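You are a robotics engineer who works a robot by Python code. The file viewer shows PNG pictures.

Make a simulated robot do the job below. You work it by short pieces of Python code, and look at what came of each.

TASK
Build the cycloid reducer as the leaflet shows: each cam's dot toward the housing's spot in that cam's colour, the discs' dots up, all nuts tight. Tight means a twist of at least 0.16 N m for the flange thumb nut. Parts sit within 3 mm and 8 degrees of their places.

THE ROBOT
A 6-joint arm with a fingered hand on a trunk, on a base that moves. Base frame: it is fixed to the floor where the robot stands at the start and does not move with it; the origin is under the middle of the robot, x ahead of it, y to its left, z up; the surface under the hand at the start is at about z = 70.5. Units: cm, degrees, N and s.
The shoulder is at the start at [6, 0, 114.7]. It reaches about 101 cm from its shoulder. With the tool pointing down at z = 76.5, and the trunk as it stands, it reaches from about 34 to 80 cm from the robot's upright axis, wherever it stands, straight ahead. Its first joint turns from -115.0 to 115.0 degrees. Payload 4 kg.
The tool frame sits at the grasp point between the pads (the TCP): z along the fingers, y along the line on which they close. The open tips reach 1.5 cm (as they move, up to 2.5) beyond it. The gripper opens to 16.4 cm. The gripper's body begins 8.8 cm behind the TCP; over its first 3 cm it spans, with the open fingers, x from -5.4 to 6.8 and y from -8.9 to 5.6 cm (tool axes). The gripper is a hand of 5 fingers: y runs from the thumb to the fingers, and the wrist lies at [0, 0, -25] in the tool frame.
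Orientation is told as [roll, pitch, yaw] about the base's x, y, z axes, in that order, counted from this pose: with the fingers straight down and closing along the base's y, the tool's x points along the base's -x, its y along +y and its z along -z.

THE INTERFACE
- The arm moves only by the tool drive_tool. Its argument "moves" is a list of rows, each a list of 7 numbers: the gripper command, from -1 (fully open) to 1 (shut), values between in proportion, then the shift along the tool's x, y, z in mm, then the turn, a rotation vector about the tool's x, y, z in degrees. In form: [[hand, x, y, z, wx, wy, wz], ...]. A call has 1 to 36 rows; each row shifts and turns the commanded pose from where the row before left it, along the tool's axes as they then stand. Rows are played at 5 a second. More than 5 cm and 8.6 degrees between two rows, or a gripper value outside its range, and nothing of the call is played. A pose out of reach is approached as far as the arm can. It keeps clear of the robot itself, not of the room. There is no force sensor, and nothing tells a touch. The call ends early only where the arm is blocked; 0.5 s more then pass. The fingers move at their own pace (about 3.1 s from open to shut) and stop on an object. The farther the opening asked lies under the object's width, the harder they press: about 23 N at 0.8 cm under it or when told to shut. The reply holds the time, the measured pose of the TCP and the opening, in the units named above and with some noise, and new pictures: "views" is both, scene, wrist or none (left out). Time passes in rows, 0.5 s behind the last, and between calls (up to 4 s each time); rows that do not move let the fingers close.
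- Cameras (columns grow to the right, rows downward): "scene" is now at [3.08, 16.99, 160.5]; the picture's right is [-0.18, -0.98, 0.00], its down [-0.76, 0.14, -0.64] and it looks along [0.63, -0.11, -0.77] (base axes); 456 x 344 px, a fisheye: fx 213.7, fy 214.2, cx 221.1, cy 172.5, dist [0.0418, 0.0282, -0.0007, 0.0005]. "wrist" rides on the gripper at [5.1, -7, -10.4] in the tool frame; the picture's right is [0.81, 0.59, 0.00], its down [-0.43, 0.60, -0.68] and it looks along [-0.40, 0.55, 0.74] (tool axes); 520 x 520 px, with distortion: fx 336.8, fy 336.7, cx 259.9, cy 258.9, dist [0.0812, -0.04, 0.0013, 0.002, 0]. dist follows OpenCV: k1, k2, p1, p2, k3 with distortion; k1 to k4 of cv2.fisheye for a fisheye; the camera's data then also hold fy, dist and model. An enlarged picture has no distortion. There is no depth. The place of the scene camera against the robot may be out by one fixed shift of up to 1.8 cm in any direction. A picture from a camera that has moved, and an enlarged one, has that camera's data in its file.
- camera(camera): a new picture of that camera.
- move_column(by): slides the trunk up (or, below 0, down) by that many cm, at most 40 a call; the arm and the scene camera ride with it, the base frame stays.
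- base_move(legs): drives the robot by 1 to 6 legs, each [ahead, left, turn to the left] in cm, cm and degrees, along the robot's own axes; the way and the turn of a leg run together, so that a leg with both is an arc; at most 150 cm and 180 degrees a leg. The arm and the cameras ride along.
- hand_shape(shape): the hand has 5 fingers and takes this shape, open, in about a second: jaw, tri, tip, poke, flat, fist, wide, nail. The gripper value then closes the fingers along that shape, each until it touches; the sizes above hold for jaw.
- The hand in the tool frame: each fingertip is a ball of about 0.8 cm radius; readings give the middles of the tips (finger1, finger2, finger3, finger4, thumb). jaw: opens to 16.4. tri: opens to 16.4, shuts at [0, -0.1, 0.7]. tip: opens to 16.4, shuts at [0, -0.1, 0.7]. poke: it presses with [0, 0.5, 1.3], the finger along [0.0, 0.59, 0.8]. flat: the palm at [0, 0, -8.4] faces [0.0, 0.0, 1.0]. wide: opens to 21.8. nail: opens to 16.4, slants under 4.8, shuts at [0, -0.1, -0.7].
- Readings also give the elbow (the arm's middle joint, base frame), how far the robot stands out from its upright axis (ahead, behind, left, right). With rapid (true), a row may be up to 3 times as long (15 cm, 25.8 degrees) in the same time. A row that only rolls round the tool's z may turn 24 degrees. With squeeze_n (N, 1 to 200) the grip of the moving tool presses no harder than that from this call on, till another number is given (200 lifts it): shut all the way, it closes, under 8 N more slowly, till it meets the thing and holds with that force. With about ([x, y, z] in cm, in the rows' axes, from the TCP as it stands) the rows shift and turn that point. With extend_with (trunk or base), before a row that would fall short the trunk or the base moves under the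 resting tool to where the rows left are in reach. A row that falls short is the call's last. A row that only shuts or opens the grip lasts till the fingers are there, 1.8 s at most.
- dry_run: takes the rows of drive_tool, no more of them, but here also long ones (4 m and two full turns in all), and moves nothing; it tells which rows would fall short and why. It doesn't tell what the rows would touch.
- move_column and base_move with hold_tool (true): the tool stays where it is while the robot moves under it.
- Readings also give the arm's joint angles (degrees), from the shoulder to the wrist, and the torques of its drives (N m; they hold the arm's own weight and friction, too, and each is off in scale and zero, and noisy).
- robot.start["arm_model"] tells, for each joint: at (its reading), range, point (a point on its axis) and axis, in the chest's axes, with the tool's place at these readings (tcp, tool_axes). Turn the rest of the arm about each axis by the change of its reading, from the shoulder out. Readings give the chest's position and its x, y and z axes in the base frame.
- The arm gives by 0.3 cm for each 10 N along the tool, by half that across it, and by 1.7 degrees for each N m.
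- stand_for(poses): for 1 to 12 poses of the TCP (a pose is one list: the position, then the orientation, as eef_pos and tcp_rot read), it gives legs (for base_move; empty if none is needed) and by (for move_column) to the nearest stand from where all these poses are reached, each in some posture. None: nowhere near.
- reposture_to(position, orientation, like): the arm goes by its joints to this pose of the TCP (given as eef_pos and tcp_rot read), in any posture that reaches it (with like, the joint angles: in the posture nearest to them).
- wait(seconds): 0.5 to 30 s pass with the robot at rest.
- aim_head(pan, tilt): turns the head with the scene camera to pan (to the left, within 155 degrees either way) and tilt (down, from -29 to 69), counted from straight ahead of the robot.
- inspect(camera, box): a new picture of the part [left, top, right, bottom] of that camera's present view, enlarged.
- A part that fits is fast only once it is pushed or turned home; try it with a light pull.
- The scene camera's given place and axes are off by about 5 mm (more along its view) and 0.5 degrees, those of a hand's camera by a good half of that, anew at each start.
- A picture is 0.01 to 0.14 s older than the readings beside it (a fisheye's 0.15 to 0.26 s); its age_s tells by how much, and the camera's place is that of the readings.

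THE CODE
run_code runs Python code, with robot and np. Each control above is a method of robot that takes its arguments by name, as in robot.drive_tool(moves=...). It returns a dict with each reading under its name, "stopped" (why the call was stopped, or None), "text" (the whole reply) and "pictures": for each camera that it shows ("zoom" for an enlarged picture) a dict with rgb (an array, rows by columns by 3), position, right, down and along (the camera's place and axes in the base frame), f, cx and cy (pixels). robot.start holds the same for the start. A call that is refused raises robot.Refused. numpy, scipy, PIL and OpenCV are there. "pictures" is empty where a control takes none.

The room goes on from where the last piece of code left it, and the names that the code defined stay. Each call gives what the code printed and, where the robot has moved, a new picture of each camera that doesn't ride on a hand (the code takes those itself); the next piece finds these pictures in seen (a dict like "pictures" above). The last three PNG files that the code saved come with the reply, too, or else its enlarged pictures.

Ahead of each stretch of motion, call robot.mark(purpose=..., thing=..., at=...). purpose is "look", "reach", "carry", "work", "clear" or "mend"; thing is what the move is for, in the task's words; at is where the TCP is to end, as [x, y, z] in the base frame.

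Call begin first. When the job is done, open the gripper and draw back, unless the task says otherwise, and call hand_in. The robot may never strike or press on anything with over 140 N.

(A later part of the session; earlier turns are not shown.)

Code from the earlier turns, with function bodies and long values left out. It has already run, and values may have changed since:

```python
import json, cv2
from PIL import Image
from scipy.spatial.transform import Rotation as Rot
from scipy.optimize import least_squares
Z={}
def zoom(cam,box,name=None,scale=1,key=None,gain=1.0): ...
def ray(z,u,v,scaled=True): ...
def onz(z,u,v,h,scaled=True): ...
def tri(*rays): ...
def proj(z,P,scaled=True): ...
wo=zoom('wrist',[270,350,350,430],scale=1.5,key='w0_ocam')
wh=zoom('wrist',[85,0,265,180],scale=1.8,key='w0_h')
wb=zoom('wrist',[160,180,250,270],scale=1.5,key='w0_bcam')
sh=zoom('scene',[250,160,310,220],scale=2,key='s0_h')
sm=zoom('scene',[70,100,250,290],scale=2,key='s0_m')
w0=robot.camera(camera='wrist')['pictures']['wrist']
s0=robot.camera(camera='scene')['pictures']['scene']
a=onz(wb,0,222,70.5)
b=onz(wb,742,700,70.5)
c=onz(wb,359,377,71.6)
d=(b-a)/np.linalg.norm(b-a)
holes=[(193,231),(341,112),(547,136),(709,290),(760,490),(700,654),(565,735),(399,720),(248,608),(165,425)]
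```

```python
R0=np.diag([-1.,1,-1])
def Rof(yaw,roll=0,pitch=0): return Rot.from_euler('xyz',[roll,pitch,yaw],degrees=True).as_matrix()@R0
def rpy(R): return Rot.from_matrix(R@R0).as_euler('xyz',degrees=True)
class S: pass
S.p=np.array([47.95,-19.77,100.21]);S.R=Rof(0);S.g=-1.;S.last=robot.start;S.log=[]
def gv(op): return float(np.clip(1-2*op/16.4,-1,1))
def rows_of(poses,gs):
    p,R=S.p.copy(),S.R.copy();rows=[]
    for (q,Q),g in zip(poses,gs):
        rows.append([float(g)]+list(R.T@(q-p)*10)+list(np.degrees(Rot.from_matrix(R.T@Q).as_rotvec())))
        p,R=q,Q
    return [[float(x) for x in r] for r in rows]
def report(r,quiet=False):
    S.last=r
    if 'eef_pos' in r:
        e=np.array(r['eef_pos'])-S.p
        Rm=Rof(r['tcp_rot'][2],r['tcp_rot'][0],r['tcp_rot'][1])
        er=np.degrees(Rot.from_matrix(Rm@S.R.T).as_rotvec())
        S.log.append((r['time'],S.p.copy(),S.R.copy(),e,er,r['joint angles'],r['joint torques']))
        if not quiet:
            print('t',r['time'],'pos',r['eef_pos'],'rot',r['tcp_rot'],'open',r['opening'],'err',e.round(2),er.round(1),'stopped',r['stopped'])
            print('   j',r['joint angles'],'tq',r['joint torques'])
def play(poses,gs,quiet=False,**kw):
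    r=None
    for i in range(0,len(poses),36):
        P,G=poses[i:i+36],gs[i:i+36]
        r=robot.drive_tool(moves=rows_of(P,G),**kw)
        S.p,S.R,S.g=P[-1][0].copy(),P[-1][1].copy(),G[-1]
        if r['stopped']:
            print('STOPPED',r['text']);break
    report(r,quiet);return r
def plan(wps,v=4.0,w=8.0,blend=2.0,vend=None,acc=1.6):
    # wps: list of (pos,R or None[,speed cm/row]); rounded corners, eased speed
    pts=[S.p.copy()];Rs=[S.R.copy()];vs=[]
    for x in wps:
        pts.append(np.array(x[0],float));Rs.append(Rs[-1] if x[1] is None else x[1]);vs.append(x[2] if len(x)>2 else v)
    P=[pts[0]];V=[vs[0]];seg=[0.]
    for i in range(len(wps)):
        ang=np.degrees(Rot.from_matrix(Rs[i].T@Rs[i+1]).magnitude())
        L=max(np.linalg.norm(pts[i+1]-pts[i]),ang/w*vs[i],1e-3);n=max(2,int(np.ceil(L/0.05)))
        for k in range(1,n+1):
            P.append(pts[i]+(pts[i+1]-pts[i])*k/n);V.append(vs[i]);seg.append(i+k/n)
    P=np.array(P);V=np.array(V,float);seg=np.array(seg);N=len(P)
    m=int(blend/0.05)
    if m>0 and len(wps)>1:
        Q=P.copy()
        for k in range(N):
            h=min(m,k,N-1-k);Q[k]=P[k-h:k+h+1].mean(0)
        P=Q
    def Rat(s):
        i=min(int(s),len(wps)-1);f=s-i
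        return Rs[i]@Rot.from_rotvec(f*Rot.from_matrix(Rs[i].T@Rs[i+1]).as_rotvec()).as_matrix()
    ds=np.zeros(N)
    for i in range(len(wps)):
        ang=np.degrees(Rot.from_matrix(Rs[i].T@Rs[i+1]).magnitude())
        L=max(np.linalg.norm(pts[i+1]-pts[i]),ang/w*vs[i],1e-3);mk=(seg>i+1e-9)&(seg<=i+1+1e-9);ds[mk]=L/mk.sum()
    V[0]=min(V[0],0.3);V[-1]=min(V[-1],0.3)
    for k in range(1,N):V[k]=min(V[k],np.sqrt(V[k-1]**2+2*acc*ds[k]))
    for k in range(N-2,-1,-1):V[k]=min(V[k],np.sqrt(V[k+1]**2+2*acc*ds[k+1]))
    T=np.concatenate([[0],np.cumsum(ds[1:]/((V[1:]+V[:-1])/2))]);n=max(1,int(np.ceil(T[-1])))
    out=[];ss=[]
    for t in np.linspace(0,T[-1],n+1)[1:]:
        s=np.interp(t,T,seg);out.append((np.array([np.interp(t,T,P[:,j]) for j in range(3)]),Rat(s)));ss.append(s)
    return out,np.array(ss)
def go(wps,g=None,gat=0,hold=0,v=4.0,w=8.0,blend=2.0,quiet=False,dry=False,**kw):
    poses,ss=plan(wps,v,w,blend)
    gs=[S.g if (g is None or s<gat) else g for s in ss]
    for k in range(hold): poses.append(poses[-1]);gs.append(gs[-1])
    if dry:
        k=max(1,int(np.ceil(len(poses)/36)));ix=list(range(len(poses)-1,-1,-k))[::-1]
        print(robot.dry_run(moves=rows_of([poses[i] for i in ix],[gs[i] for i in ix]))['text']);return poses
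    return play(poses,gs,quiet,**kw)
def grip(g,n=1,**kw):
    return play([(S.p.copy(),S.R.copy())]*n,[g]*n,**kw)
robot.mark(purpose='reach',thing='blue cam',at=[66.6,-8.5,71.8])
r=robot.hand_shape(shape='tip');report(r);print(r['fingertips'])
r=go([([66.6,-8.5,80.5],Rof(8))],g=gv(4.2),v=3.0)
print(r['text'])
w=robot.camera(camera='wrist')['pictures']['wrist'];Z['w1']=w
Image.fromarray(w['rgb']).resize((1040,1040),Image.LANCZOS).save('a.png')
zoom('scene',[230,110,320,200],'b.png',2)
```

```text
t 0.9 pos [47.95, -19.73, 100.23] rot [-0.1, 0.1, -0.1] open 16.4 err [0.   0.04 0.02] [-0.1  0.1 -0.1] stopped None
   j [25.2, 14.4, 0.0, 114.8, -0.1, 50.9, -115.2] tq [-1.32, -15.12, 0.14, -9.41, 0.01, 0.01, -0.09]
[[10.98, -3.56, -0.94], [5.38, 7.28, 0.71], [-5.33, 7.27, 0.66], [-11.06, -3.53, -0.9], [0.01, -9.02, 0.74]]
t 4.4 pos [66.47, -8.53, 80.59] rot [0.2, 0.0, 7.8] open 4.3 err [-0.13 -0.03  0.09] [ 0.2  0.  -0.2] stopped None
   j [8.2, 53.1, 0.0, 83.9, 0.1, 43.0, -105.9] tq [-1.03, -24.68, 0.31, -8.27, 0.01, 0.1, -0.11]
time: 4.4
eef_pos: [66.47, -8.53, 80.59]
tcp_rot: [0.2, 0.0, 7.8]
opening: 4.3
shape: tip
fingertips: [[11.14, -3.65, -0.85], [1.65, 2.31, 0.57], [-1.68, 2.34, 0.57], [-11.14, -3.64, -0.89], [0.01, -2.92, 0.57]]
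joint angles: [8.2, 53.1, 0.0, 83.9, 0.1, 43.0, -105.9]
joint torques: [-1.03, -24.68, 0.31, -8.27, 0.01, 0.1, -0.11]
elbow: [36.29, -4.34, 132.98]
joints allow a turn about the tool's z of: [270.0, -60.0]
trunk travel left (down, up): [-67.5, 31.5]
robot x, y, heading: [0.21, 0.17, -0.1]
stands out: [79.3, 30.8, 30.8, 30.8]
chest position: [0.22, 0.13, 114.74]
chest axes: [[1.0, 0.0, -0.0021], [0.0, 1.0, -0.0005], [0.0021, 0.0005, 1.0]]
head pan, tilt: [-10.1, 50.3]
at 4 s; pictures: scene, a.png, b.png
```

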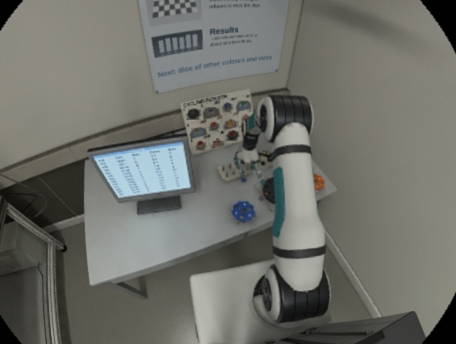

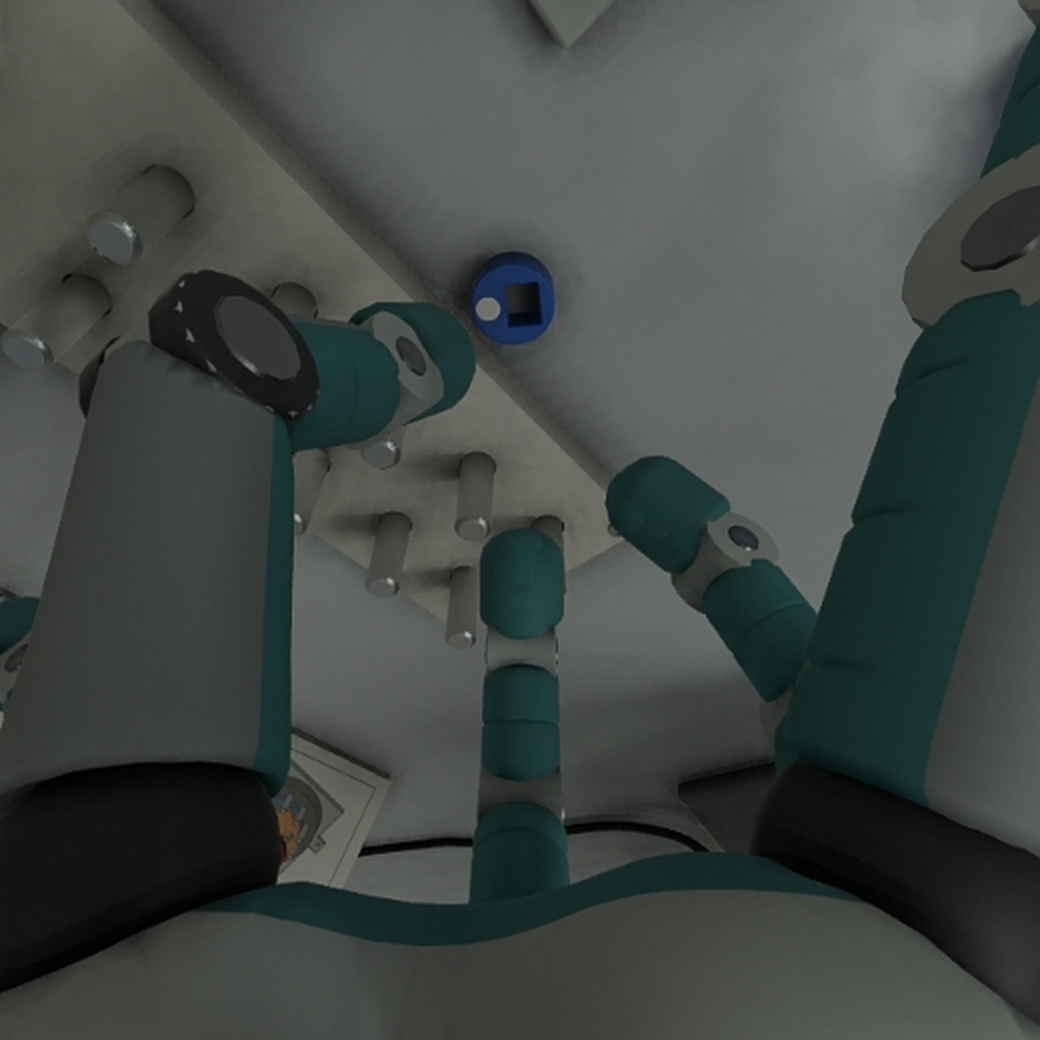

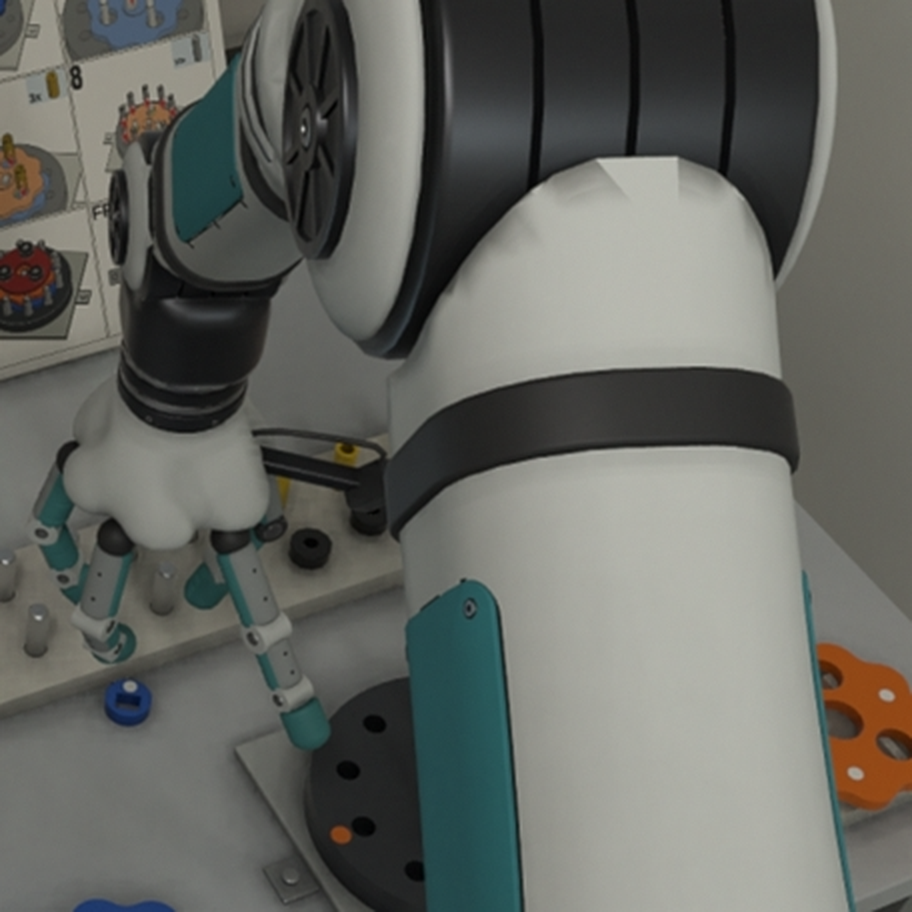

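```python
zoom('wrist',[215,105,300,190],'a.png',1.8,key='w1_bcam',gain=1.4)
zoom('wrist',[150,140,400,390],'b.png',1.8,key='w1_f',gain=1.6)
zoom('scene',[225,140,285,200],'c.png',2,key='s1_f',gain=1.3)
def toolcam(z,r=None):
    r=r or S.last
    Rm=Rof(r['tcp_rot'][2],r['tcp_rot'][0],r['tcp_rot'][1]);p=np.array(r['eef_pos'])
    y=dict(z);y['position']=Rm.T@(np.array(z['position'])-p)
    for k in ('right','down','along'):y[k]=Rm.T@np.array(z[k])
    return y
t=toolcam(Z['w1']);print({k:v for k,v in t.items() if k!='rgb'})
t0=toolcam(Z['w0'],robot.start);print({k:v for k,v in t0.items() if k!='rgb'})
t['scale']=2
def inplane(t,u,v,ang,off):
    o,d=ray(t,u,v);e=np.array([np.cos(np.radians(ang)),np.sin(np.radians(ang)),0]);n=np.array([-e[1],e[0],0])
    if o@n<0:n=-n
    p=o+d*(off-o@n)/(d@n);return np.array([p@e,p[2]]).round(2)
for off in (0.8,1.0,1.2):
    print(off,'f2 dip',inplane(t,742,538,54,off),'th dip',inplane(t,410,353,-90,off),'th pip',inplane(t,255,335,-90,off),'f1',inplane(t,1010,225,-18,off))
print(proj(t,np.array(S.last['fingertips'])[[1,2,4]]))
```

```text
{'position': array([  5.013,  -7.16 , -10.465]), 'right': array([0.808, 0.589, 0.   ]), 'down': array([-0.434,  0.596, -0.676]), 'along': array([-0.398,  0.546,  0.737]), 'f': 336.8, 'cx': 259.9, 'cy': 258.9, 'fy': 336.7, 'dist': array([ 0.081, -0.04 ,  0.001,  0.002,  0.   ]), 'model': 'radial', 'age_s': 0.076}
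{'position': array([  4.976,  -7.217, -10.359]), 'right': array([ 0.81 ,  0.586, -0.   ]), 'down': array([-0.431,  0.595, -0.678]), 'along': array([-0.397,  0.55 ,  0.735]), 'f': 336.8, 'cx': 259.9, 'cy': 258.9, 'fy': 336.7, 'dist': array([ 0.081, -0.04 ,  0.001,  0.002,  0.   ]), 'model': 'radial', 'age_s': 0.095}
0.8 f2 dip [ 4.1  -0.95] th dip [ 4.14 -1.5 ] th pip [ 6.05 -3.97] f1 [ 7.63 -4.63]
1.0 f2 dip [ 3.91 -1.21] th dip [ 4.28 -1.93] th pip [ 6.11 -4.28] f1 [ 7.6  -4.89]
1.2 f2 dip [ 3.72 -1.46] th dip [ 4.43 -2.35] th pip [ 6.16 -4.59] f1 [ 7.57 -5.15]
[[652.818 502.006]
 [528.566 565.117]
 [436.733 368.55 ]]
at 4 s; pictures: a.png, b.png, c.png
```

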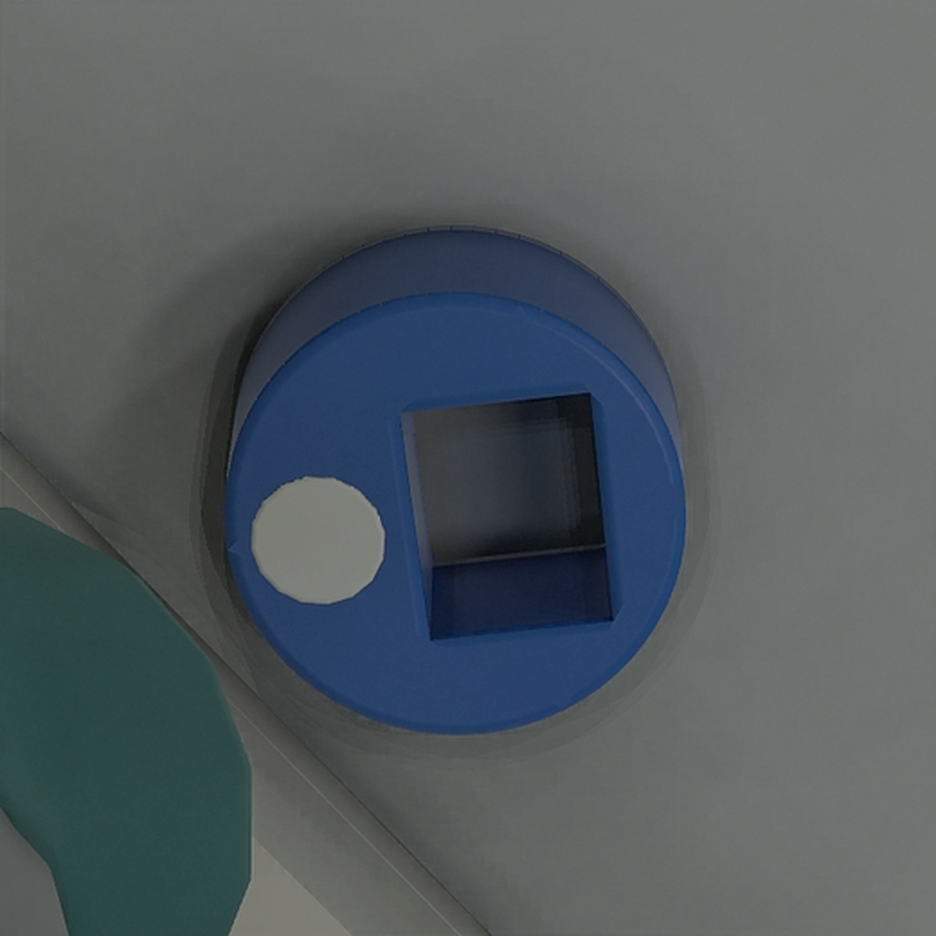

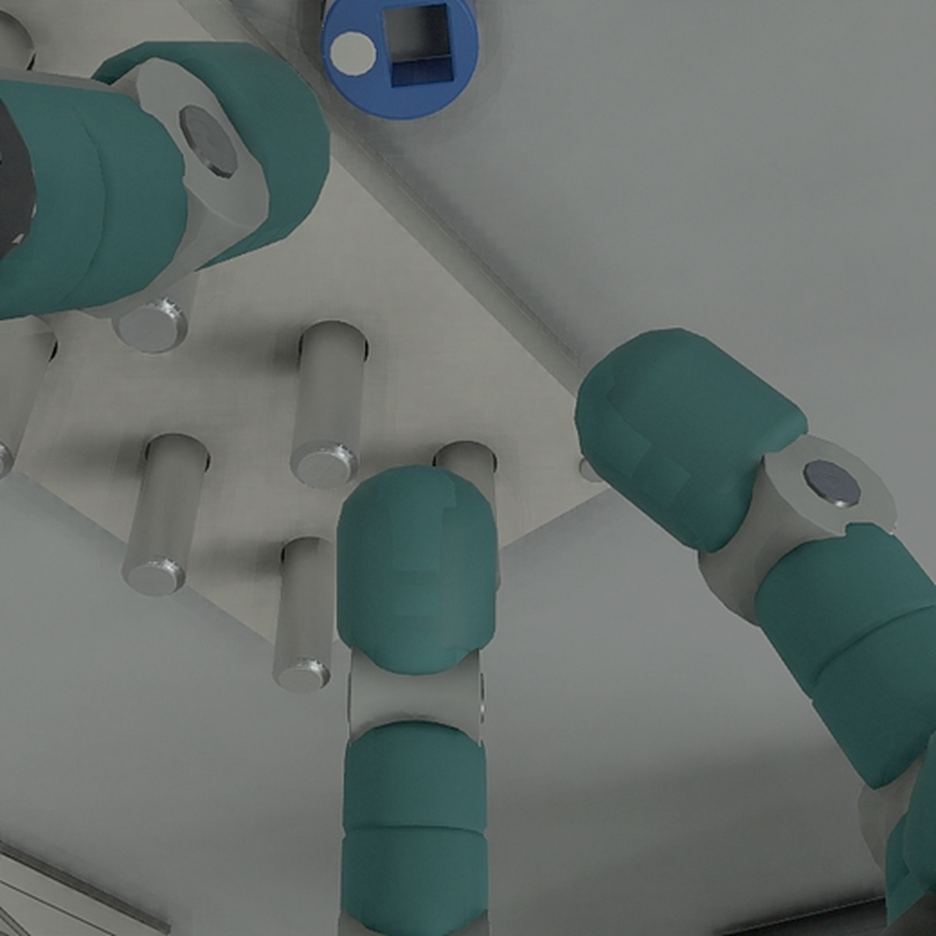

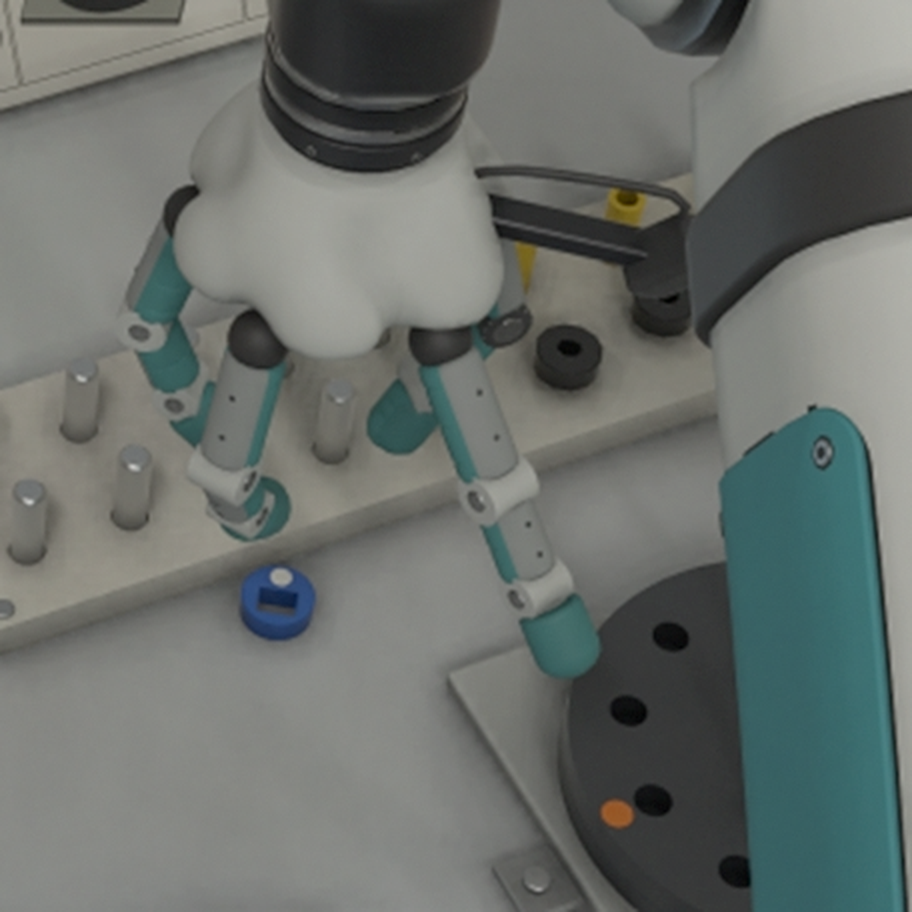

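```python
OBS=[]  # (picture key, point name, u, v)
def add(key,**pts):
    for n,(u,v) in pts.items(): OBS.append((key,n,u,v))
Z['w1']['scale']=2;Z['w1']['cam']='wrist';Z['w0']['cam']='wrist';Z['s0']['cam']='scene'
add('w0_bcam',bdot=(313,389),bq1=(331,350),bq2=(392,338),bq3=(419,401),bq4=(361,413),trayscrew=(687,757))
add('w1_bcam',bdot=(318,540),bq1=(401,411),bq2=(591,392),bq3=(613,621),bq4=(430,640))
add('w0_tray',P11=(726,646),P12=(614,581),P13=(493,511),P14=(364,437),P15=(225,356),P21=(638,718),P22=(528,660),P23=(411,596),P24=(284,528),P25=(151,455),pc=(616,117))
add('w1_f',P12=(325,467),P13=(150,328),P21=(301,675),P22=(153,577))
add('w1',P15=(113,241),P25=(26,349),pc=(566,47))
add('s0_tray',P11=(131,540),P12=(210,514),P13=(286,489),P14=(362,464),P15=(436,440),P21=(93,475),P22=(170,451),P23=(246,427),P24=(320,403),P25=(393,379),bdot=(319,603),pc=(444,679),trayscrew=(111,627))
add('w0_h',bspot=(123,173),ospot=(750,696),st252=(318,362),st132=(590,582),st12=(326,675),tab=(845,727),**{'H%d'%i:q for i,q in enumerate([(193,231),(165,425),(248,608),(399,720),(565,735),(700,654),(760,490),(709,290),(547,136),(341,112)])})
add('s0_h',bspot=(579,368),ospot=(231,497),st252=(533,357),st132=(398,406),st12=(386,280),tab=(155,558),H3=(282,330),H4=(242,399),H5=(265,484),H6=(345,551),H7=(453,572),H8=(541,538),H9=(577,463))
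add('w0_bd',D1=(599,315),D2=(299,537),D3=(616,623))
add('s0_bd',D1=(474,482),D2=(399,316),D3=(276,443))
def vid(z): return (z['cam'],)+tuple(np.round(z['position'],2))+tuple(np.round(z['along'],3))
CAL={'wrist':np.zeros(6),'scene':np.zeros(6)};VC={}
def corr(z,d=None,e=None):
    d=CAL[z['cam']] if d is None else d
    e=VC.get(vid(z),np.zeros(6)) if e is None else e
    M=np.stack([z['right'],z['down'],z['along']],1).astype(float)
    y=dict(z);y['position']=np.array(z['position'])+M@(d[:3]+e[:3])
    M=M@Rot.from_rotvec(np.radians(d[3:]+e[3:])).as_matrix()
    y['right'],y['down'],y['along']=M.T;return y
def C(k): return corr(Z[k])
def normxy(z,u,v):
    o,d=ray(z,u,v);M=np.stack([z['right'],z['down'],z['along']],1);c=np.linalg.solve(M,d);return c[:2]/c[2]
PT={}
def bundle(extra=None,verbose=True,sp=0.05,sr=0.07):
    names=sorted({o[1] for o in OBS});names=[n for n in names if len({vid(Z[o[0]]) for o in OBS if o[1]==n})>=2]
    ob=[o for o in OBS if o[1] in names];views=sorted({vid(Z[o[0]]) for o in ob});rep={vid(Z[o[0]]):Z[o[0]] for o in ob}
    X0=np.array([tri(*[ray(C(o[0]),o[2],o[3]) for o in ob if o[1]==n])[0] for n in names])
    xy=np.array([normxy(Z[o[0]],o[2],o[3]) for o in ob]);vi=np.array([views.index(vid(Z[o[0]])) for o in ob]);pi=np.array([names.index(o[1]) for o in ob])
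    sg=np.array([max(1.5/(Z[o[0]]['f']*Z[o[0]].get('scale',1)),0.0007 if Z[o[0]]['cam']=='wrist' else 0.0004) for o in ob])
    nv=len(views)
    def f(x,raw=False):
        cw,cs=x[:6],x[6:12];E=x[12:12+6*nv].reshape(-1,6);X=x[12+6*nv:].reshape(-1,3)
        cams=[corr(rep[v],cw if v[0]=='wrist' else cs,E[i]) for i,v in enumerate(views)]
        O=np.array([c['position'] for c in cams]);M=np.array([[c['right'],c['down'],c['along']] for c in cams])
        c=np.einsum('nij,nj->ni',M[vi],X[pi]-O[vi]);r=(c[:,:2]/c[:,2:]-xy)/sg[:,None]
        if raw:return r
        ex=extra(dict(zip(names,X)),cw) if extra else []
        return np.concatenate([r.ravel(),cw/[.25,.25,.3,.3,.3,.3],cs/[1.2,1.2,1.2,.5,.5,.5],(E/[sp,sp,sp,sr,sr,sr]).ravel(),ex])
    s=least_squares(f,np.concatenate([CAL['wrist'],CAL['scene'],np.zeros(6*nv),X0.ravel()]),loss='soft_l1',f_scale=2)
    x=s.x;CAL['wrist']=x[:6];CAL['scene']=x[6:12]
    for i,v in enumerate(views):VC[v]=x[12+6*i:18+6*i]
    sd=np.sqrt(np.diag(np.linalg.inv(s.jac.T@s.jac)))
    X=x[12+6*nv:].reshape(-1,3);SD=sd[12+6*nv:].reshape(-1,3)
    for n,p in zip(names,X):PT[n]=p
    r=f(x,True)
    print('wrist',CAL['wrist'],'+-',sd[:6]);print('scene',CAL['scene'],'rms',np.sqrt((r**2).mean()).round(2),'bad',[(o[0],o[1],q.round(1)) for o,q in zip(ob,r) if np.abs(q).max()>3])
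    if verbose:
        for n,p,q in zip(names,X,SD):
            if verbose is True or n in verbose: print(n,p.round(2),q.round(2))
def flat(X,cw):
    out=[]
    for grp in ([n for n in X if n[0]=='H' or n in('bspot','ospot')],[n for n in X if n[0]=='P' and len(n)==3],[n for n in X if n[:2]=='st']):
        if len(grp)>1:
            z=np.array([X[n][2] for n in grp]);out+=list((z-z.mean())/0.02)
    return out
bundle(flat)
```

```text
wrist [ 0.016  0.087 -0.038 -0.091 -0.046 -0.129] +- [0.245 0.25  0.293 0.16  0.163 0.243]
scene [ 0.929  1.067  1.939 -0.128  0.44   0.305] rms 0.41 bad []
D1 [45.29 -5.18 73.54] [0.25 0.28 0.31]
D2 [51.39 -4.41 73.57] [0.26 0.28 0.31]
D3 [47.67  0.5  73.57] [0.25 0.29 0.31]
H3 [ 61.56 -20.24  73.32] [0.28 0.28 0.31]
H4 [ 58.89 -17.88  73.31] [0.27 0.28 0.31]
H5 [ 55.35 -17.51  73.31] [0.27 0.28 0.31]
H6 [ 52.25 -19.3   73.31] [0.26 0.28 0.31]
H7 [ 50.8  -22.58  73.31] [0.27 0.28 0.31]
H8 [ 51.55 -26.07  73.31] [0.27 0.28 0.31]
H9 [ 54.22 -28.45  73.31] [0.28 0.28 0.31]
P11 [70.15  0.19 75.29] [0.27 0.28 0.3 ]
P12 [70.97 -3.72 75.29] [0.27 0.28 0.3 ]
P13 [71.83 -7.58 75.29] [0.27 0.28 0.3 ]
P14 [ 72.67 -11.5   75.29] [0.28 0.28 0.3 ]
P15 [ 73.49 -15.37  75.29] [0.28 0.28 0.3 ]
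P21 [74.41  1.08 75.28] [0.28 0.29 0.3 ]
P22 [75.27 -2.79 75.29] [0.28 0.28 0.3 ]
P23 [76.08 -6.67 75.29] [0.28 0.28 0.3 ]
P24 [ 76.93 -10.56  75.29] [0.28 0.28 0.3 ]
P25 [ 77.71 -14.45  75.29] [0.29 0.28 0.3 ]
bdot [67.82 -8.47 71.46] [0.27 0.28 0.31]
bq1 [67.06 -8.87 71.38] [0.27 0.28 0.32]
bq2 [66.11 -8.45 71.34] [0.27 0.28 0.32]
bq3 [66.61 -7.2  71.35] [0.27 0.28 0.32]
bq4 [67.6  -7.57 71.3 ] [0.27 0.28 0.32]
bspot [ 58.06 -30.11  73.31] [0.28 0.29 0.31]
ospot [ 55.06 -16.19  73.31] [0.26 0.28 0.31]
pc [ 62.94 -13.13  70.98] [0.27 0.28 0.31]
st12 [ 59.6  -22.48  78.2 ] [0.27 0.28 0.32]
st132 [ 54.48 -20.89  78.2 ] [0.26 0.27 0.31]
st252 [ 55.67 -26.13  78.2 ] [0.27 0.28 0.32]
tab [ 54.52 -13.67  70.98] [0.26 0.28 0.32]
trayscrew [67.74  1.51 71.98] [0.28 0.28 0.32]
at 4 s; pictures: none, as the robot has not moved
```

```python
robot.mark(purpose='reach',thing='blue cam',at=[66.7,-8.1,72.6])
r=robot.hand_shape(shape='poke');report(r);print(r['fingertips'])
def wpic(key,name=None,gain=1.3):
    w=dict(robot.camera(camera='wrist')['pictures']['wrist']);w['cam']='wrist';w['scale']=2;w['read']=S.last;w['cmd']=(S.p.copy(),S.R.copy());Z[key]=w
    if name:
        a=(255*(w['rgb']/255.)**(1/gain)).astype(np.uint8)
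        Image.fromarray(a).resize((1040,1040),Image.LANCZOS).save(name)
    return w
wpic('w2','a.png')
zoom('scene',[225,140,285,200],'c.png',2,key='s2_f',gain=1.3)
```

```text
t 6.0 pos [66.44, -8.57, 80.58] rot [0.2, 0.0, 7.8] open 0.0 err [-0.16 -0.07  0.08] [ 0.2  0.  -0.2] stopped None
   j [8.2, 53.1, 0.0, 83.9, 0.1, 43.0, -106.0] tq [-1.26, -24.51, 0.27, -8.59, 0.0, 0.02, -0.1]
[[2.31, -0.68, -3.08], [1.44, 2.0, -3.1], [-1.49, 2.02, -2.94], [-2.3, -0.65, -2.8], [0.07, 0.19, 0.63]]
at 6 s; pictures: scene, a.png, c.png
```

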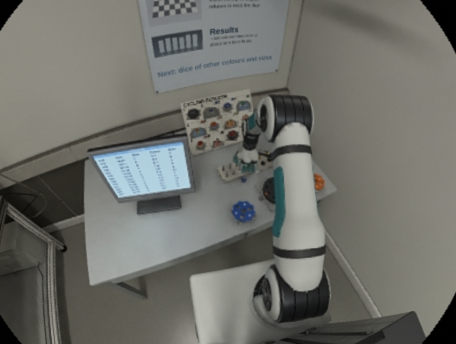

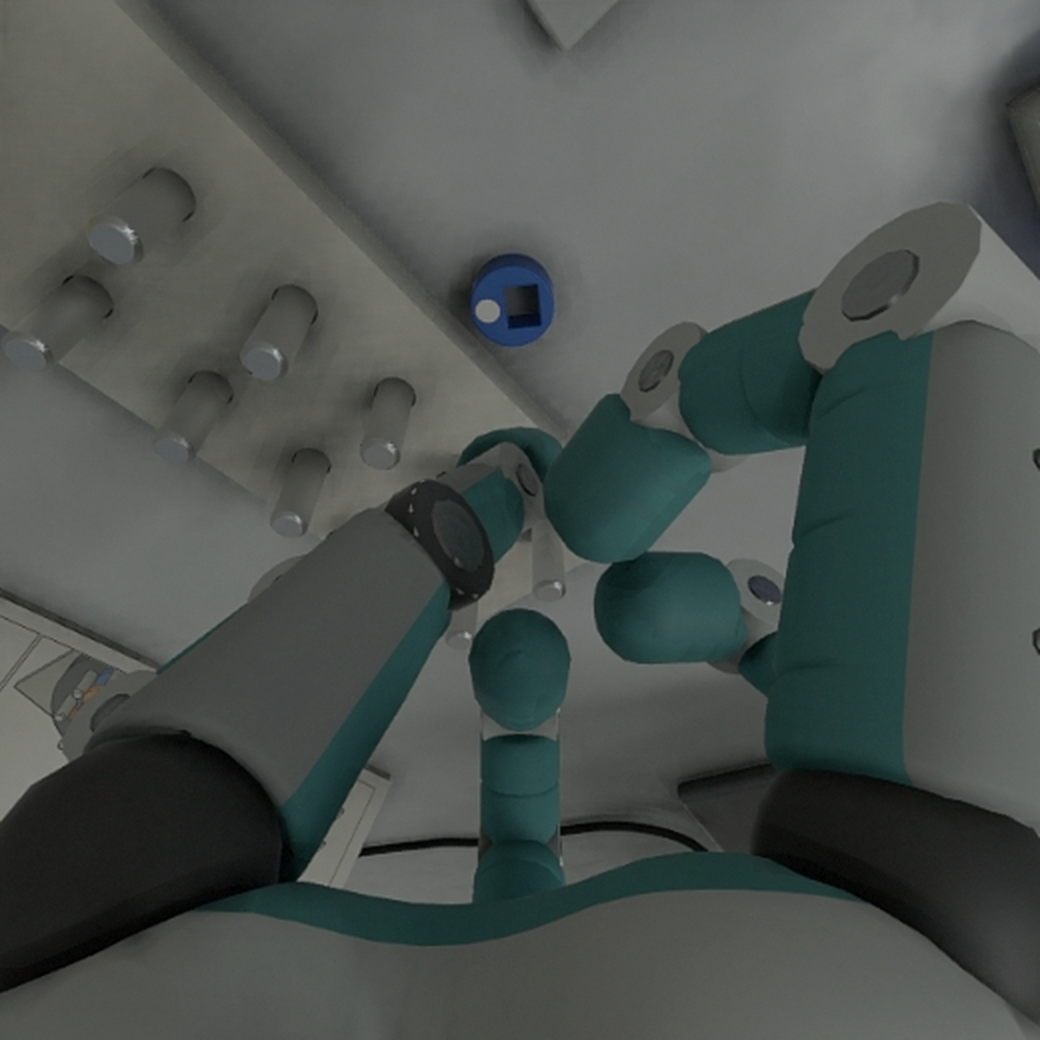

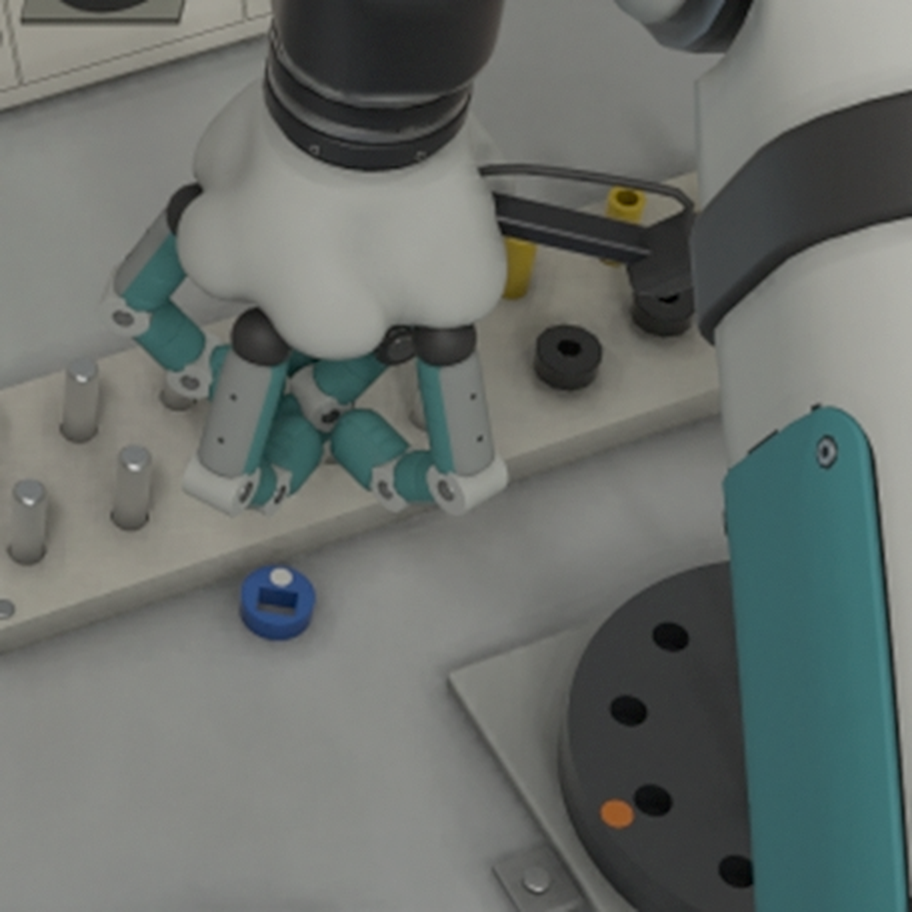

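```python
def Rread(r): return Rof(r['tcp_rot'][2],r['tcp_rot'][0],r['tcp_rot'][1])
def canvas(z,gain=1.4):
    a=(255*(z['rgb']/255.)**(1/gain)).astype(np.uint8);s=z.get('scale',1)
    return np.array(Image.fromarray(a).resize((int(a.shape[1]*s),int(a.shape[0]*s)),Image.LANCZOS))
def poly(im,z,P,col=(255,255,0),closed=True):
    uv=proj(z,np.array(P));cv2.polylines(im,[np.round(uv*16).astype(np.int32)],closed,col,1,cv2.LINE_AA,4)
def circ(c,r,n=72,R=np.eye(3)):
    a=np.linspace(0,2*np.pi,n,endpoint=False);return np.array(c)+r*np.stack([np.cos(a),np.sin(a),0*a],1)@R.T
def ball(z,c,r):
    d=np.array(c)-z['position'];d/=np.linalg.norm(d);e=np.cross(d,[0.3,0.5,0.8]);e/=np.linalg.norm(e)
    return circ(c,r,R=np.stack([e,np.cross(d,e),d],1))
z2=zoom('wrist',[210,180,390,370],None,1.8,key='w2_f')
for key,rd,name in (('w1_f',Z['w1'].get('read',None) or dict(eef_pos=[66.47,-8.53,80.59],tcp_rot=[0.2,0,7.8],fingertips=[[11.14,-3.65,-0.85],[1.69,2.33,0.57],[-1.69,2.33,0.57],[-11.14,-3.64,-0.89],[0.0,-2.92,0.57]]),'a.png'),('w2_f',S.last,'b.png')):
    t=toolcam(Z[key],rd);print(t['position']);im=canvas(Z[key],1.7)
    n=dict(t);n['position']=np.array([5.09,-7.01,-10.4])
    for f in rd['fingertips']:
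        poly(im,t,ball(t,f,0.8),(255,255,0));poly(im,n,ball(n,f,0.8),(255,0,0))
    Image.fromarray(im).save(name)
```

```text
[  5.013  -7.16  -10.465]
[  5.014  -7.17  -10.465]
at 6 s; pictures: a.png, b.png
```

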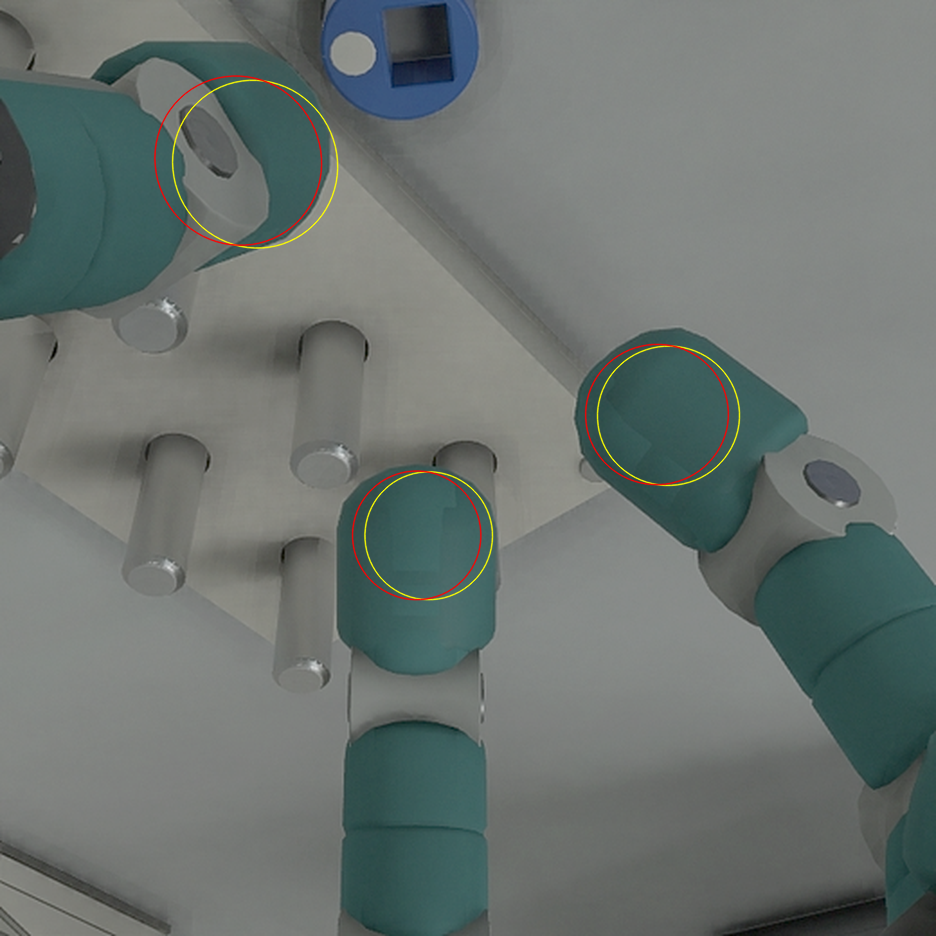

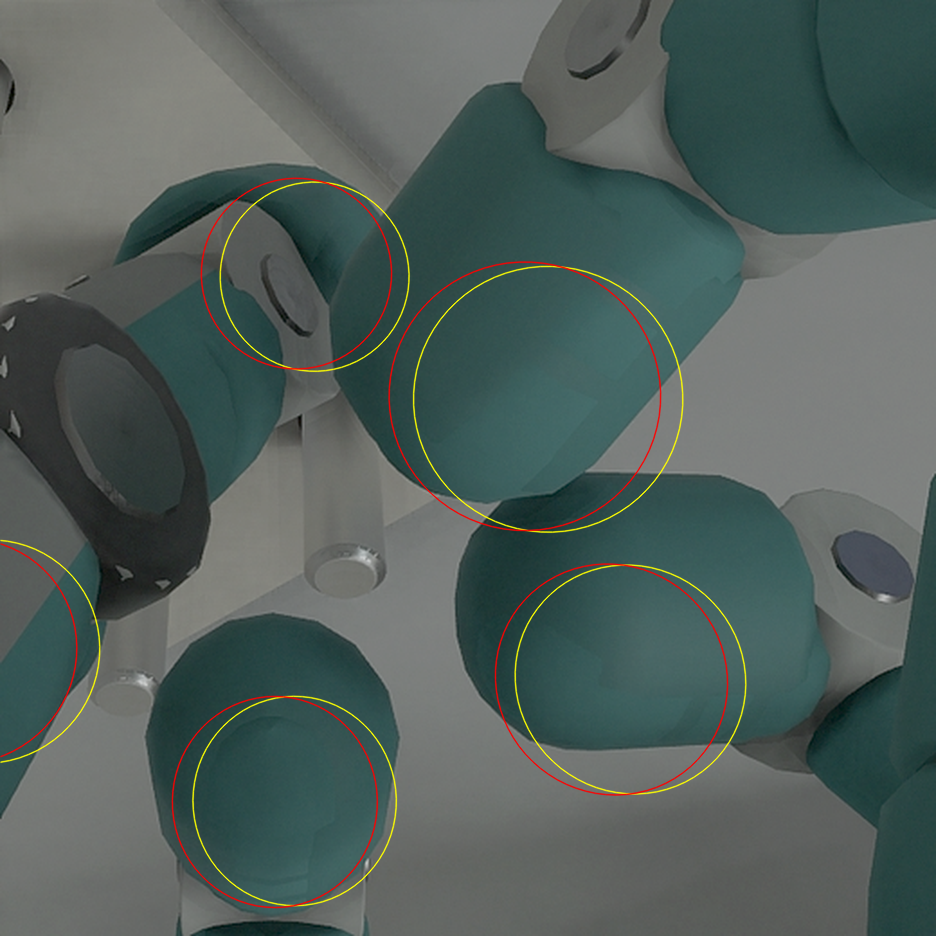

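```python
def flat(X,cw):
    out=list((cw[:3]-[0.169,0.044,0.08])/[0.04,0.12,0.15])
    for grp in ([n for n in X if n[0]=='H' or n in('bspot','ospot')],[n for n in X if n[0]=='P' and len(n)==3],[n for n in X if n[:2]=='st']):
        if len(grp)>1:
            z=np.array([X[n][2] for n in grp]);out+=list((z-z.mean())/0.02)
    return out
bundle(flat,verbose=['bq1','bq2','bq3','bq4','bdot','st12','st132','st252','P13','H5','pc'])
HC=(PT['st12']+PT['st132']+PT['st252'])/3;HZ=PT['H5'][2];print('HC',HC,HZ)
h=C('w0_h');print('housing R',[np.linalg.norm(onz(h,*q,HZ)[:2]-HC[:2]).round(2) for q in [(520,826),(860,420),(52,350),(200,680)]])
b=C('w1_bcam');zt=71.38
E=np.array([onz(b,*q,zt) for q in [(228,520),(686,505),(455,735),(450,296),(292,355),(620,360),(290,668),(622,672)]])
def fitc(P):
    A=np.c_[2*P[:,:2],np.ones(len(P))];s=np.linalg.lstsq(A,(P[:,:2]**2).sum(1),rcond=None)[0];return s[:2],np.sqrt(s[2]+s[0]**2+s[1]**2)
print('cam',fitc(E),'hole',np.mean([onz(b,*q,zt) for q in [(401,411),(591,392),(613,621),(430,640)]],0))
for zb in (70.2,70.3,70.4,70.5):print(zb,np.linalg.norm(onz(b,455,228,zb)[:2]-fitc(E)[0]))
s=C('s0_r');print('orange disc',onz(s,719,633,73.55),'red',onz(s,558,456,73.3),'green',onz(s,368,331,73))
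s=C('s0_tray');print('nuts',onz(s,533,432,73),onz(s,676,380,73),'sleeves',[onz(s,*q,75) for q in [(498,344),(577,320),(653,296)]])
print('tray',[onz(s,*q,72) for q in [(23,494),(107,647)]])
s=C('s0_bd');print('bd stand',[onz(s,*q,72) for q in [(191,375),(312,610),(572,508)]])
d=C('w0_bd');print('bdisc',onz(d,503,495,73.55),[np.linalg.norm(onz(d,*q,73.55)-onz(d,503,495,73.55)).round(2) for q in [(435,747),(190,515),(822,400),(710,635),(530,716)]])
TA=12.2;U=np.array([np.cos(np.radians(TA)),np.sin(np.radians(TA)),0]);Vv=np.array([-U[1],U[0],0])
FA={'f1':-18,'f2':54,'f3':126,'f4':198,'th':-90}
def finger(r,zt=0.6,ang=None):
    a=np.radians(34-(r-2.9)*5.5 if ang is None else ang);tip=np.array([r,zt]);dip=tip+2.2*np.array([np.sin(a),-np.cos(a)])
    B=np.array([4.2,-9.3]);L1,L2=5.6,3.35;d=dip-B;D=min(np.linalg.norm(d),L1+L2-1e-6);e=d/np.linalg.norm(d)
    x=(L1**2-L2**2+D*D)/(2*D);y=np.sqrt(max(L1**2-x*x,0));pip=B+e*x+np.array([e[1],-e[0]])*y
    return [tip,dip,pip,B]
def handballs(op,shape='tip'):
    out=[]
    for n,a in FA.items():
        J=finger(op/2+0.8)
        if shape!='jaw' and n in('f1','f4'):J=[np.array([11.7,-0.87]),np.array([10.1,-2.4]),np.array([7.7,-4.8]),np.array([4.2,-9.3])]
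        e=np.array([np.cos(np.radians(a)),np.sin(np.radians(a))])
        for k,(r0,r1) in enumerate([(0.85,1.0),(0.95,1.0),(1.15,1.15)]):
            for f in np.linspace(0,1,7):
                q=J[k]*(1-f)+J[k+1]*f;rr=r0+(r1-r0)*min(1,2*f);out.append((n,[e[0]*q[0],e[1]*q[0],q[1],rr]))
    return [o[0] for o in out],np.array([o[1] for o in out])
ENV={}
def sd(o,P):
    if o[0]=='cyl':
        a=np.linalg.norm(P[:,:2]-o[1][:2],axis=1)-o[2];b=P[:,2]-o[3]
    else:
        q=P-np.r_[o[1][:2],0];a2=np.stack([np.abs(q@U)-o[2][0],np.abs(q@Vv)-o[2][1]],1);a=np.linalg.norm(np.maximum(a2,0),axis=1)+np.minimum(a2.max(1),0);b=P[:,2]-o[3]
    return np.hypot(np.maximum(a,0),np.maximum(b,0))+np.minimum(np.maximum(a,b),0)
def clear(p,R,op,shape='tip',skip=(),n=3):
    nm,B=handballs(op,shape);P=B[:,:3]@R.T+np.array(p);res=[]
    for k,o in ENV.items():
        if k in skip:continue
        d=sd(o,P)-B[:,3];i=d.argmin();res.append((round(float(d[i]),2),k,nm[i]))
    return sorted(res)[:n]
```

```text
wrist [ 0.165  0.052  0.056 -0.076 -0.048 -0.123] +- [0.04  0.108 0.134 0.158 0.158 0.242]
scene [ 0.857  1.192  1.976 -0.144  0.442  0.305] rms 0.41 bad []
H5 [ 55.23 -17.41  73.24] [0.11 0.14 0.19]
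P13 [71.71 -7.49 75.2 ] [0.12 0.15 0.18]
bdot [67.7  -8.37 71.38] [0.12 0.15 0.19]
bq1 [66.95 -8.77 71.3 ] [0.12 0.15 0.2 ]
bq2 [65.99 -8.36 71.26] [0.12 0.15 0.2 ]
bq3 [66.49 -7.11 71.27] [0.12 0.15 0.2 ]
bq4 [67.48 -7.48 71.22] [0.12 0.16 0.21]
pc [ 62.82 -13.04  70.9 ] [0.12 0.14 0.18]
st12 [ 59.49 -22.38  78.12] [0.12 0.13 0.2 ]
st132 [ 54.37 -20.78  78.13] [0.11 0.14 0.2 ]
st252 [ 55.56 -26.02  78.12] [0.12 0.13 0.2 ]
HC [ 56.472 -23.059  78.121] 73.23614880942951
housing R [np.float64(7.74), np.float64(7.81), np.float64(7.7), np.float64(7.75)]
cam (array([66.976, -8.084]), np.float64(1.2907965652789675)) hole [66.703 -7.977 71.38 ]
70.2 1.1897550653996003
70.3 1.2288066782126066
70.4 1.2678598595162605
70.5 1.3069144687017804
orange disc [ 56.946 -44.696  73.55 ] red [ 69.425 -42.109  73.3  ] green [ 80.244 -35.959  73.   ]
nuts [ 74.923 -20.926  73.   ] [ 76.98  -29.046  73.   ] sleeves [array([ 79.188, -20.17 ,  75.   ]), array([ 80.073, -24.553,  75.   ]), array([ 81.002, -28.869,  75.   ])]
tray [array([76.391,  4.216, 72.   ]), array([66.558,  2.028, 72.   ])]
bd stand [array([51.236,  2.441, 72.   ]), array([42.624,  0.553, 72.   ]), array([44.464, -8.204, 72.   ])]
bdisc [47.989 -3.022 73.55 ] [np.float64(5.42), np.float64(5.39), np.float64(5.38), np.float64(5.09), np.float64(4.85)]
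at 6 s; pictures: none, as the robot has not moved
```

```python
TZ=70.4
ENV['housing']=('cyl',HC.copy(),7.75,73.24)
ENV['plate']=('box',HC.copy(),(8.5,8.5),70.9)
for n in ('st12','st132','st252'):ENV[n]=('cyl',PT[n].copy(),0.4,78.12)
pm=np.mean([PT['P%d%d'%(i,j)] for i in (1,2) for j in range(1,6)],0)
ENV['tray']=('box',pm+Vv*(-12),(4.85,22.6),72.0)
for i in (1,2):
    for j in range(1,6):ENV['P%d%d'%(i,j)]=('cyl',PT['P%d%d'%(i,j)].copy(),0.5,75.2)
for i,p in enumerate([(79.19,-20.17),(80.07,-24.55),(81.0,-28.87)]):ENV['S%d'%i]=('cyl',np.array(p),0.62,75.2)
for i,p in enumerate([(74.92,-20.93),(75.95,-25.0),(76.98,-29.05)]):ENV['N%d'%i]=('cyl',np.array(p),1.2,73.2)
ENV['bdisc']=('cyl',np.array([47.99,-3.02]),5.4,73.55);ENV['bstand']=('box',np.array([47.85,-2.9]),(4.5,4.5),72.0)
ENV['odisc']=('cyl',np.array([56.95,-44.7]),5.4,73.55);ENV['ostand']=('box',np.array([56.95,-44.7]),(4.5,4.5),72.0)
ENV['red']=('cyl',np.array([69.4,-42.1]),4.5,73.4);ENV['rstand']=('box',np.array([69.4,-42.1]),(4.5,4.5),72.0)
ENV['green']=('cyl',np.array([80.2,-36.0]),1.9,73.0)
bc=np.array([66.976,-8.084,0])
for yaw in (-22.1,-142.1,97.9):
    res=[]
    for u in np.arange(-10,-1.9,0.5):
        for v in np.arange(-4,8.1,0.5):
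            p=bc+U*u+Vv*v;p[2]=71.85
            c=clear(p,Rof(yaw),3.6);res.append((min(c[0][0],1.0)-0.03*np.hypot(u,v),u,v,c))
    res.sort(key=lambda x:-x[0]);print(yaw,res[0][1:],'\n',res[1][1:])
# placing
for yaw in (-77.8,-197.8,42.2):
    for dy in (-8,-4,0,4,8):
        p=HC+0.3*np.array([np.cos(np.radians(-77.8)),np.sin(np.radians(-77.8)),0]);p[2]=74.7
        print(yaw+dy,clear(p,Rof(yaw+dy),2.6,skip=['housing'],n=2))
```

```text
-22.1 (np.float64(-10.0), np.float64(0.0), [(0.18, 'bdisc', 'f1'), (0.23, 'housing', 'th'), (0.66, 'bstand', 'f1')]) 
 (np.float64(-8.0), np.float64(-0.5), [(0.08, 'bdisc', 'f1'), (0.18, 'housing', 'th'), (0.37, 'plate', 'th')])
-142.1 (np.float64(-8.0), np.float64(3.0), [(1.04, 'bdisc', 'f4'), (1.14, 'tray', 'f1'), (2.39, 'bstand', 'f4')]) 
 (np.float64(-8.5), np.float64(1.0), [(1.13, 'plate', 'f3'), (1.16, 'housing', 'f3'), (1.38, 'tray', 'f1')])
97.9 (np.float64(-3.5), np.float64(1.0), [(0.99, 'tray', 'th'), (1.09, 'P13', 'th'), (2.25, 'P12', 'th')]) 
 (np.float64(-4.0), np.float64(0.0), [(1.05, 'tray', 'f4'), (1.39, 'P13', 'th'), (1.54, 'plate', 'f2')])
-85.8 [(-0.24, 'st12', 'f2'), (1.43, 'st132', 'th')]
-81.8 [(-0.04, 'st12', 'f2'), (1.36, 'st252', 'th')]
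-77.8 [(0.15, 'st12', 'f2'), (1.22, 'st252', 'th')]
-73.8 [(0.35, 'st12', 'f2'), (1.08, 'st252', 'th')]
-69.8 [(0.36, 'st12', 'f3'), (0.92, 'st252', 'th')]
-205.8 [(0.07, 'st252', 'f2'), (0.92, 'st12', 'th')]
-201.8 [(0.26, 'st252', 'f2'), (1.09, 'st12', 'th')]
-197.8 [(0.23, 'st252', 'f3'), (1.26, 'st12', 'th')]
-193.8 [(0.04, 'st252', 'f3'), (1.42, 'st12', 'th')]
-189.8 [(-0.15, 'st252', 'f3'), (1.24, 'st132', 'th')]
34.2 [(0.29, 'st132', 'f2'), (1.1, 'st252', 'th')]
38.2 [(0.48, 'st132', 'f2'), (1.24, 'st252', 'th')]
42.2 [(0.47, 'st132', 'f3'), (1.38, 'st252', 'th')]
46.2 [(0.28, 'st132', 'f3'), (1.52, 'st252', 'th')]
50.2 [(0.07, 'st132', 'f3'), (1.43, 'st12', 'th')]
at 6 s; pictures: none, as the robot has not moved
```

```python
Rp=Rot.from_rotvec(np.radians(-10)*Vv).as_matrix()@Rof(4)
tipo=np.array([0.03,0.1,0.65]);S.e=np.array([-0.14,-0.05,0.08])
hole=np.array([66.70,-7.98,71.95])
pk=hole-Rp@tipo-S.e
r=go([(pk+[0,0,1.0],Rp)],v=2.5,w=5);print(r['fingertips'])
wpic('w3','a.png')
zoom('scene',[235,160,270,195],'c.png',2,key='s3_f',gain=1.3)
print('tip',np.array(r['eef_pos'])+Rread(r)@r['fingertips'][4])
```

```text
t 7.5 pos [66.81, -8.14, 73.51] rot [1.4, -9.8, 4.0] open 0.0 err [ 0.04 -0.09 -0.  ] [-0.   0.1  0.1] stopped None
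   j [9.1, 57.9, 0.0, 89.3, 9.0, 23.7, -111.3] tq [-1.42, -23.9, 0.3, -7.64, 0.07, -0.09, -0.12]
[[2.57, -0.88, -3.16], [1.59, 2.26, -3.15], [-1.49, 2.18, -3.05], [-2.6, -0.81, -3.09], [-0.01, -0.04, 0.71]]
tip [66.942 -8.153 72.811]
at 8 s; pictures: scene, a.png, c.png
```

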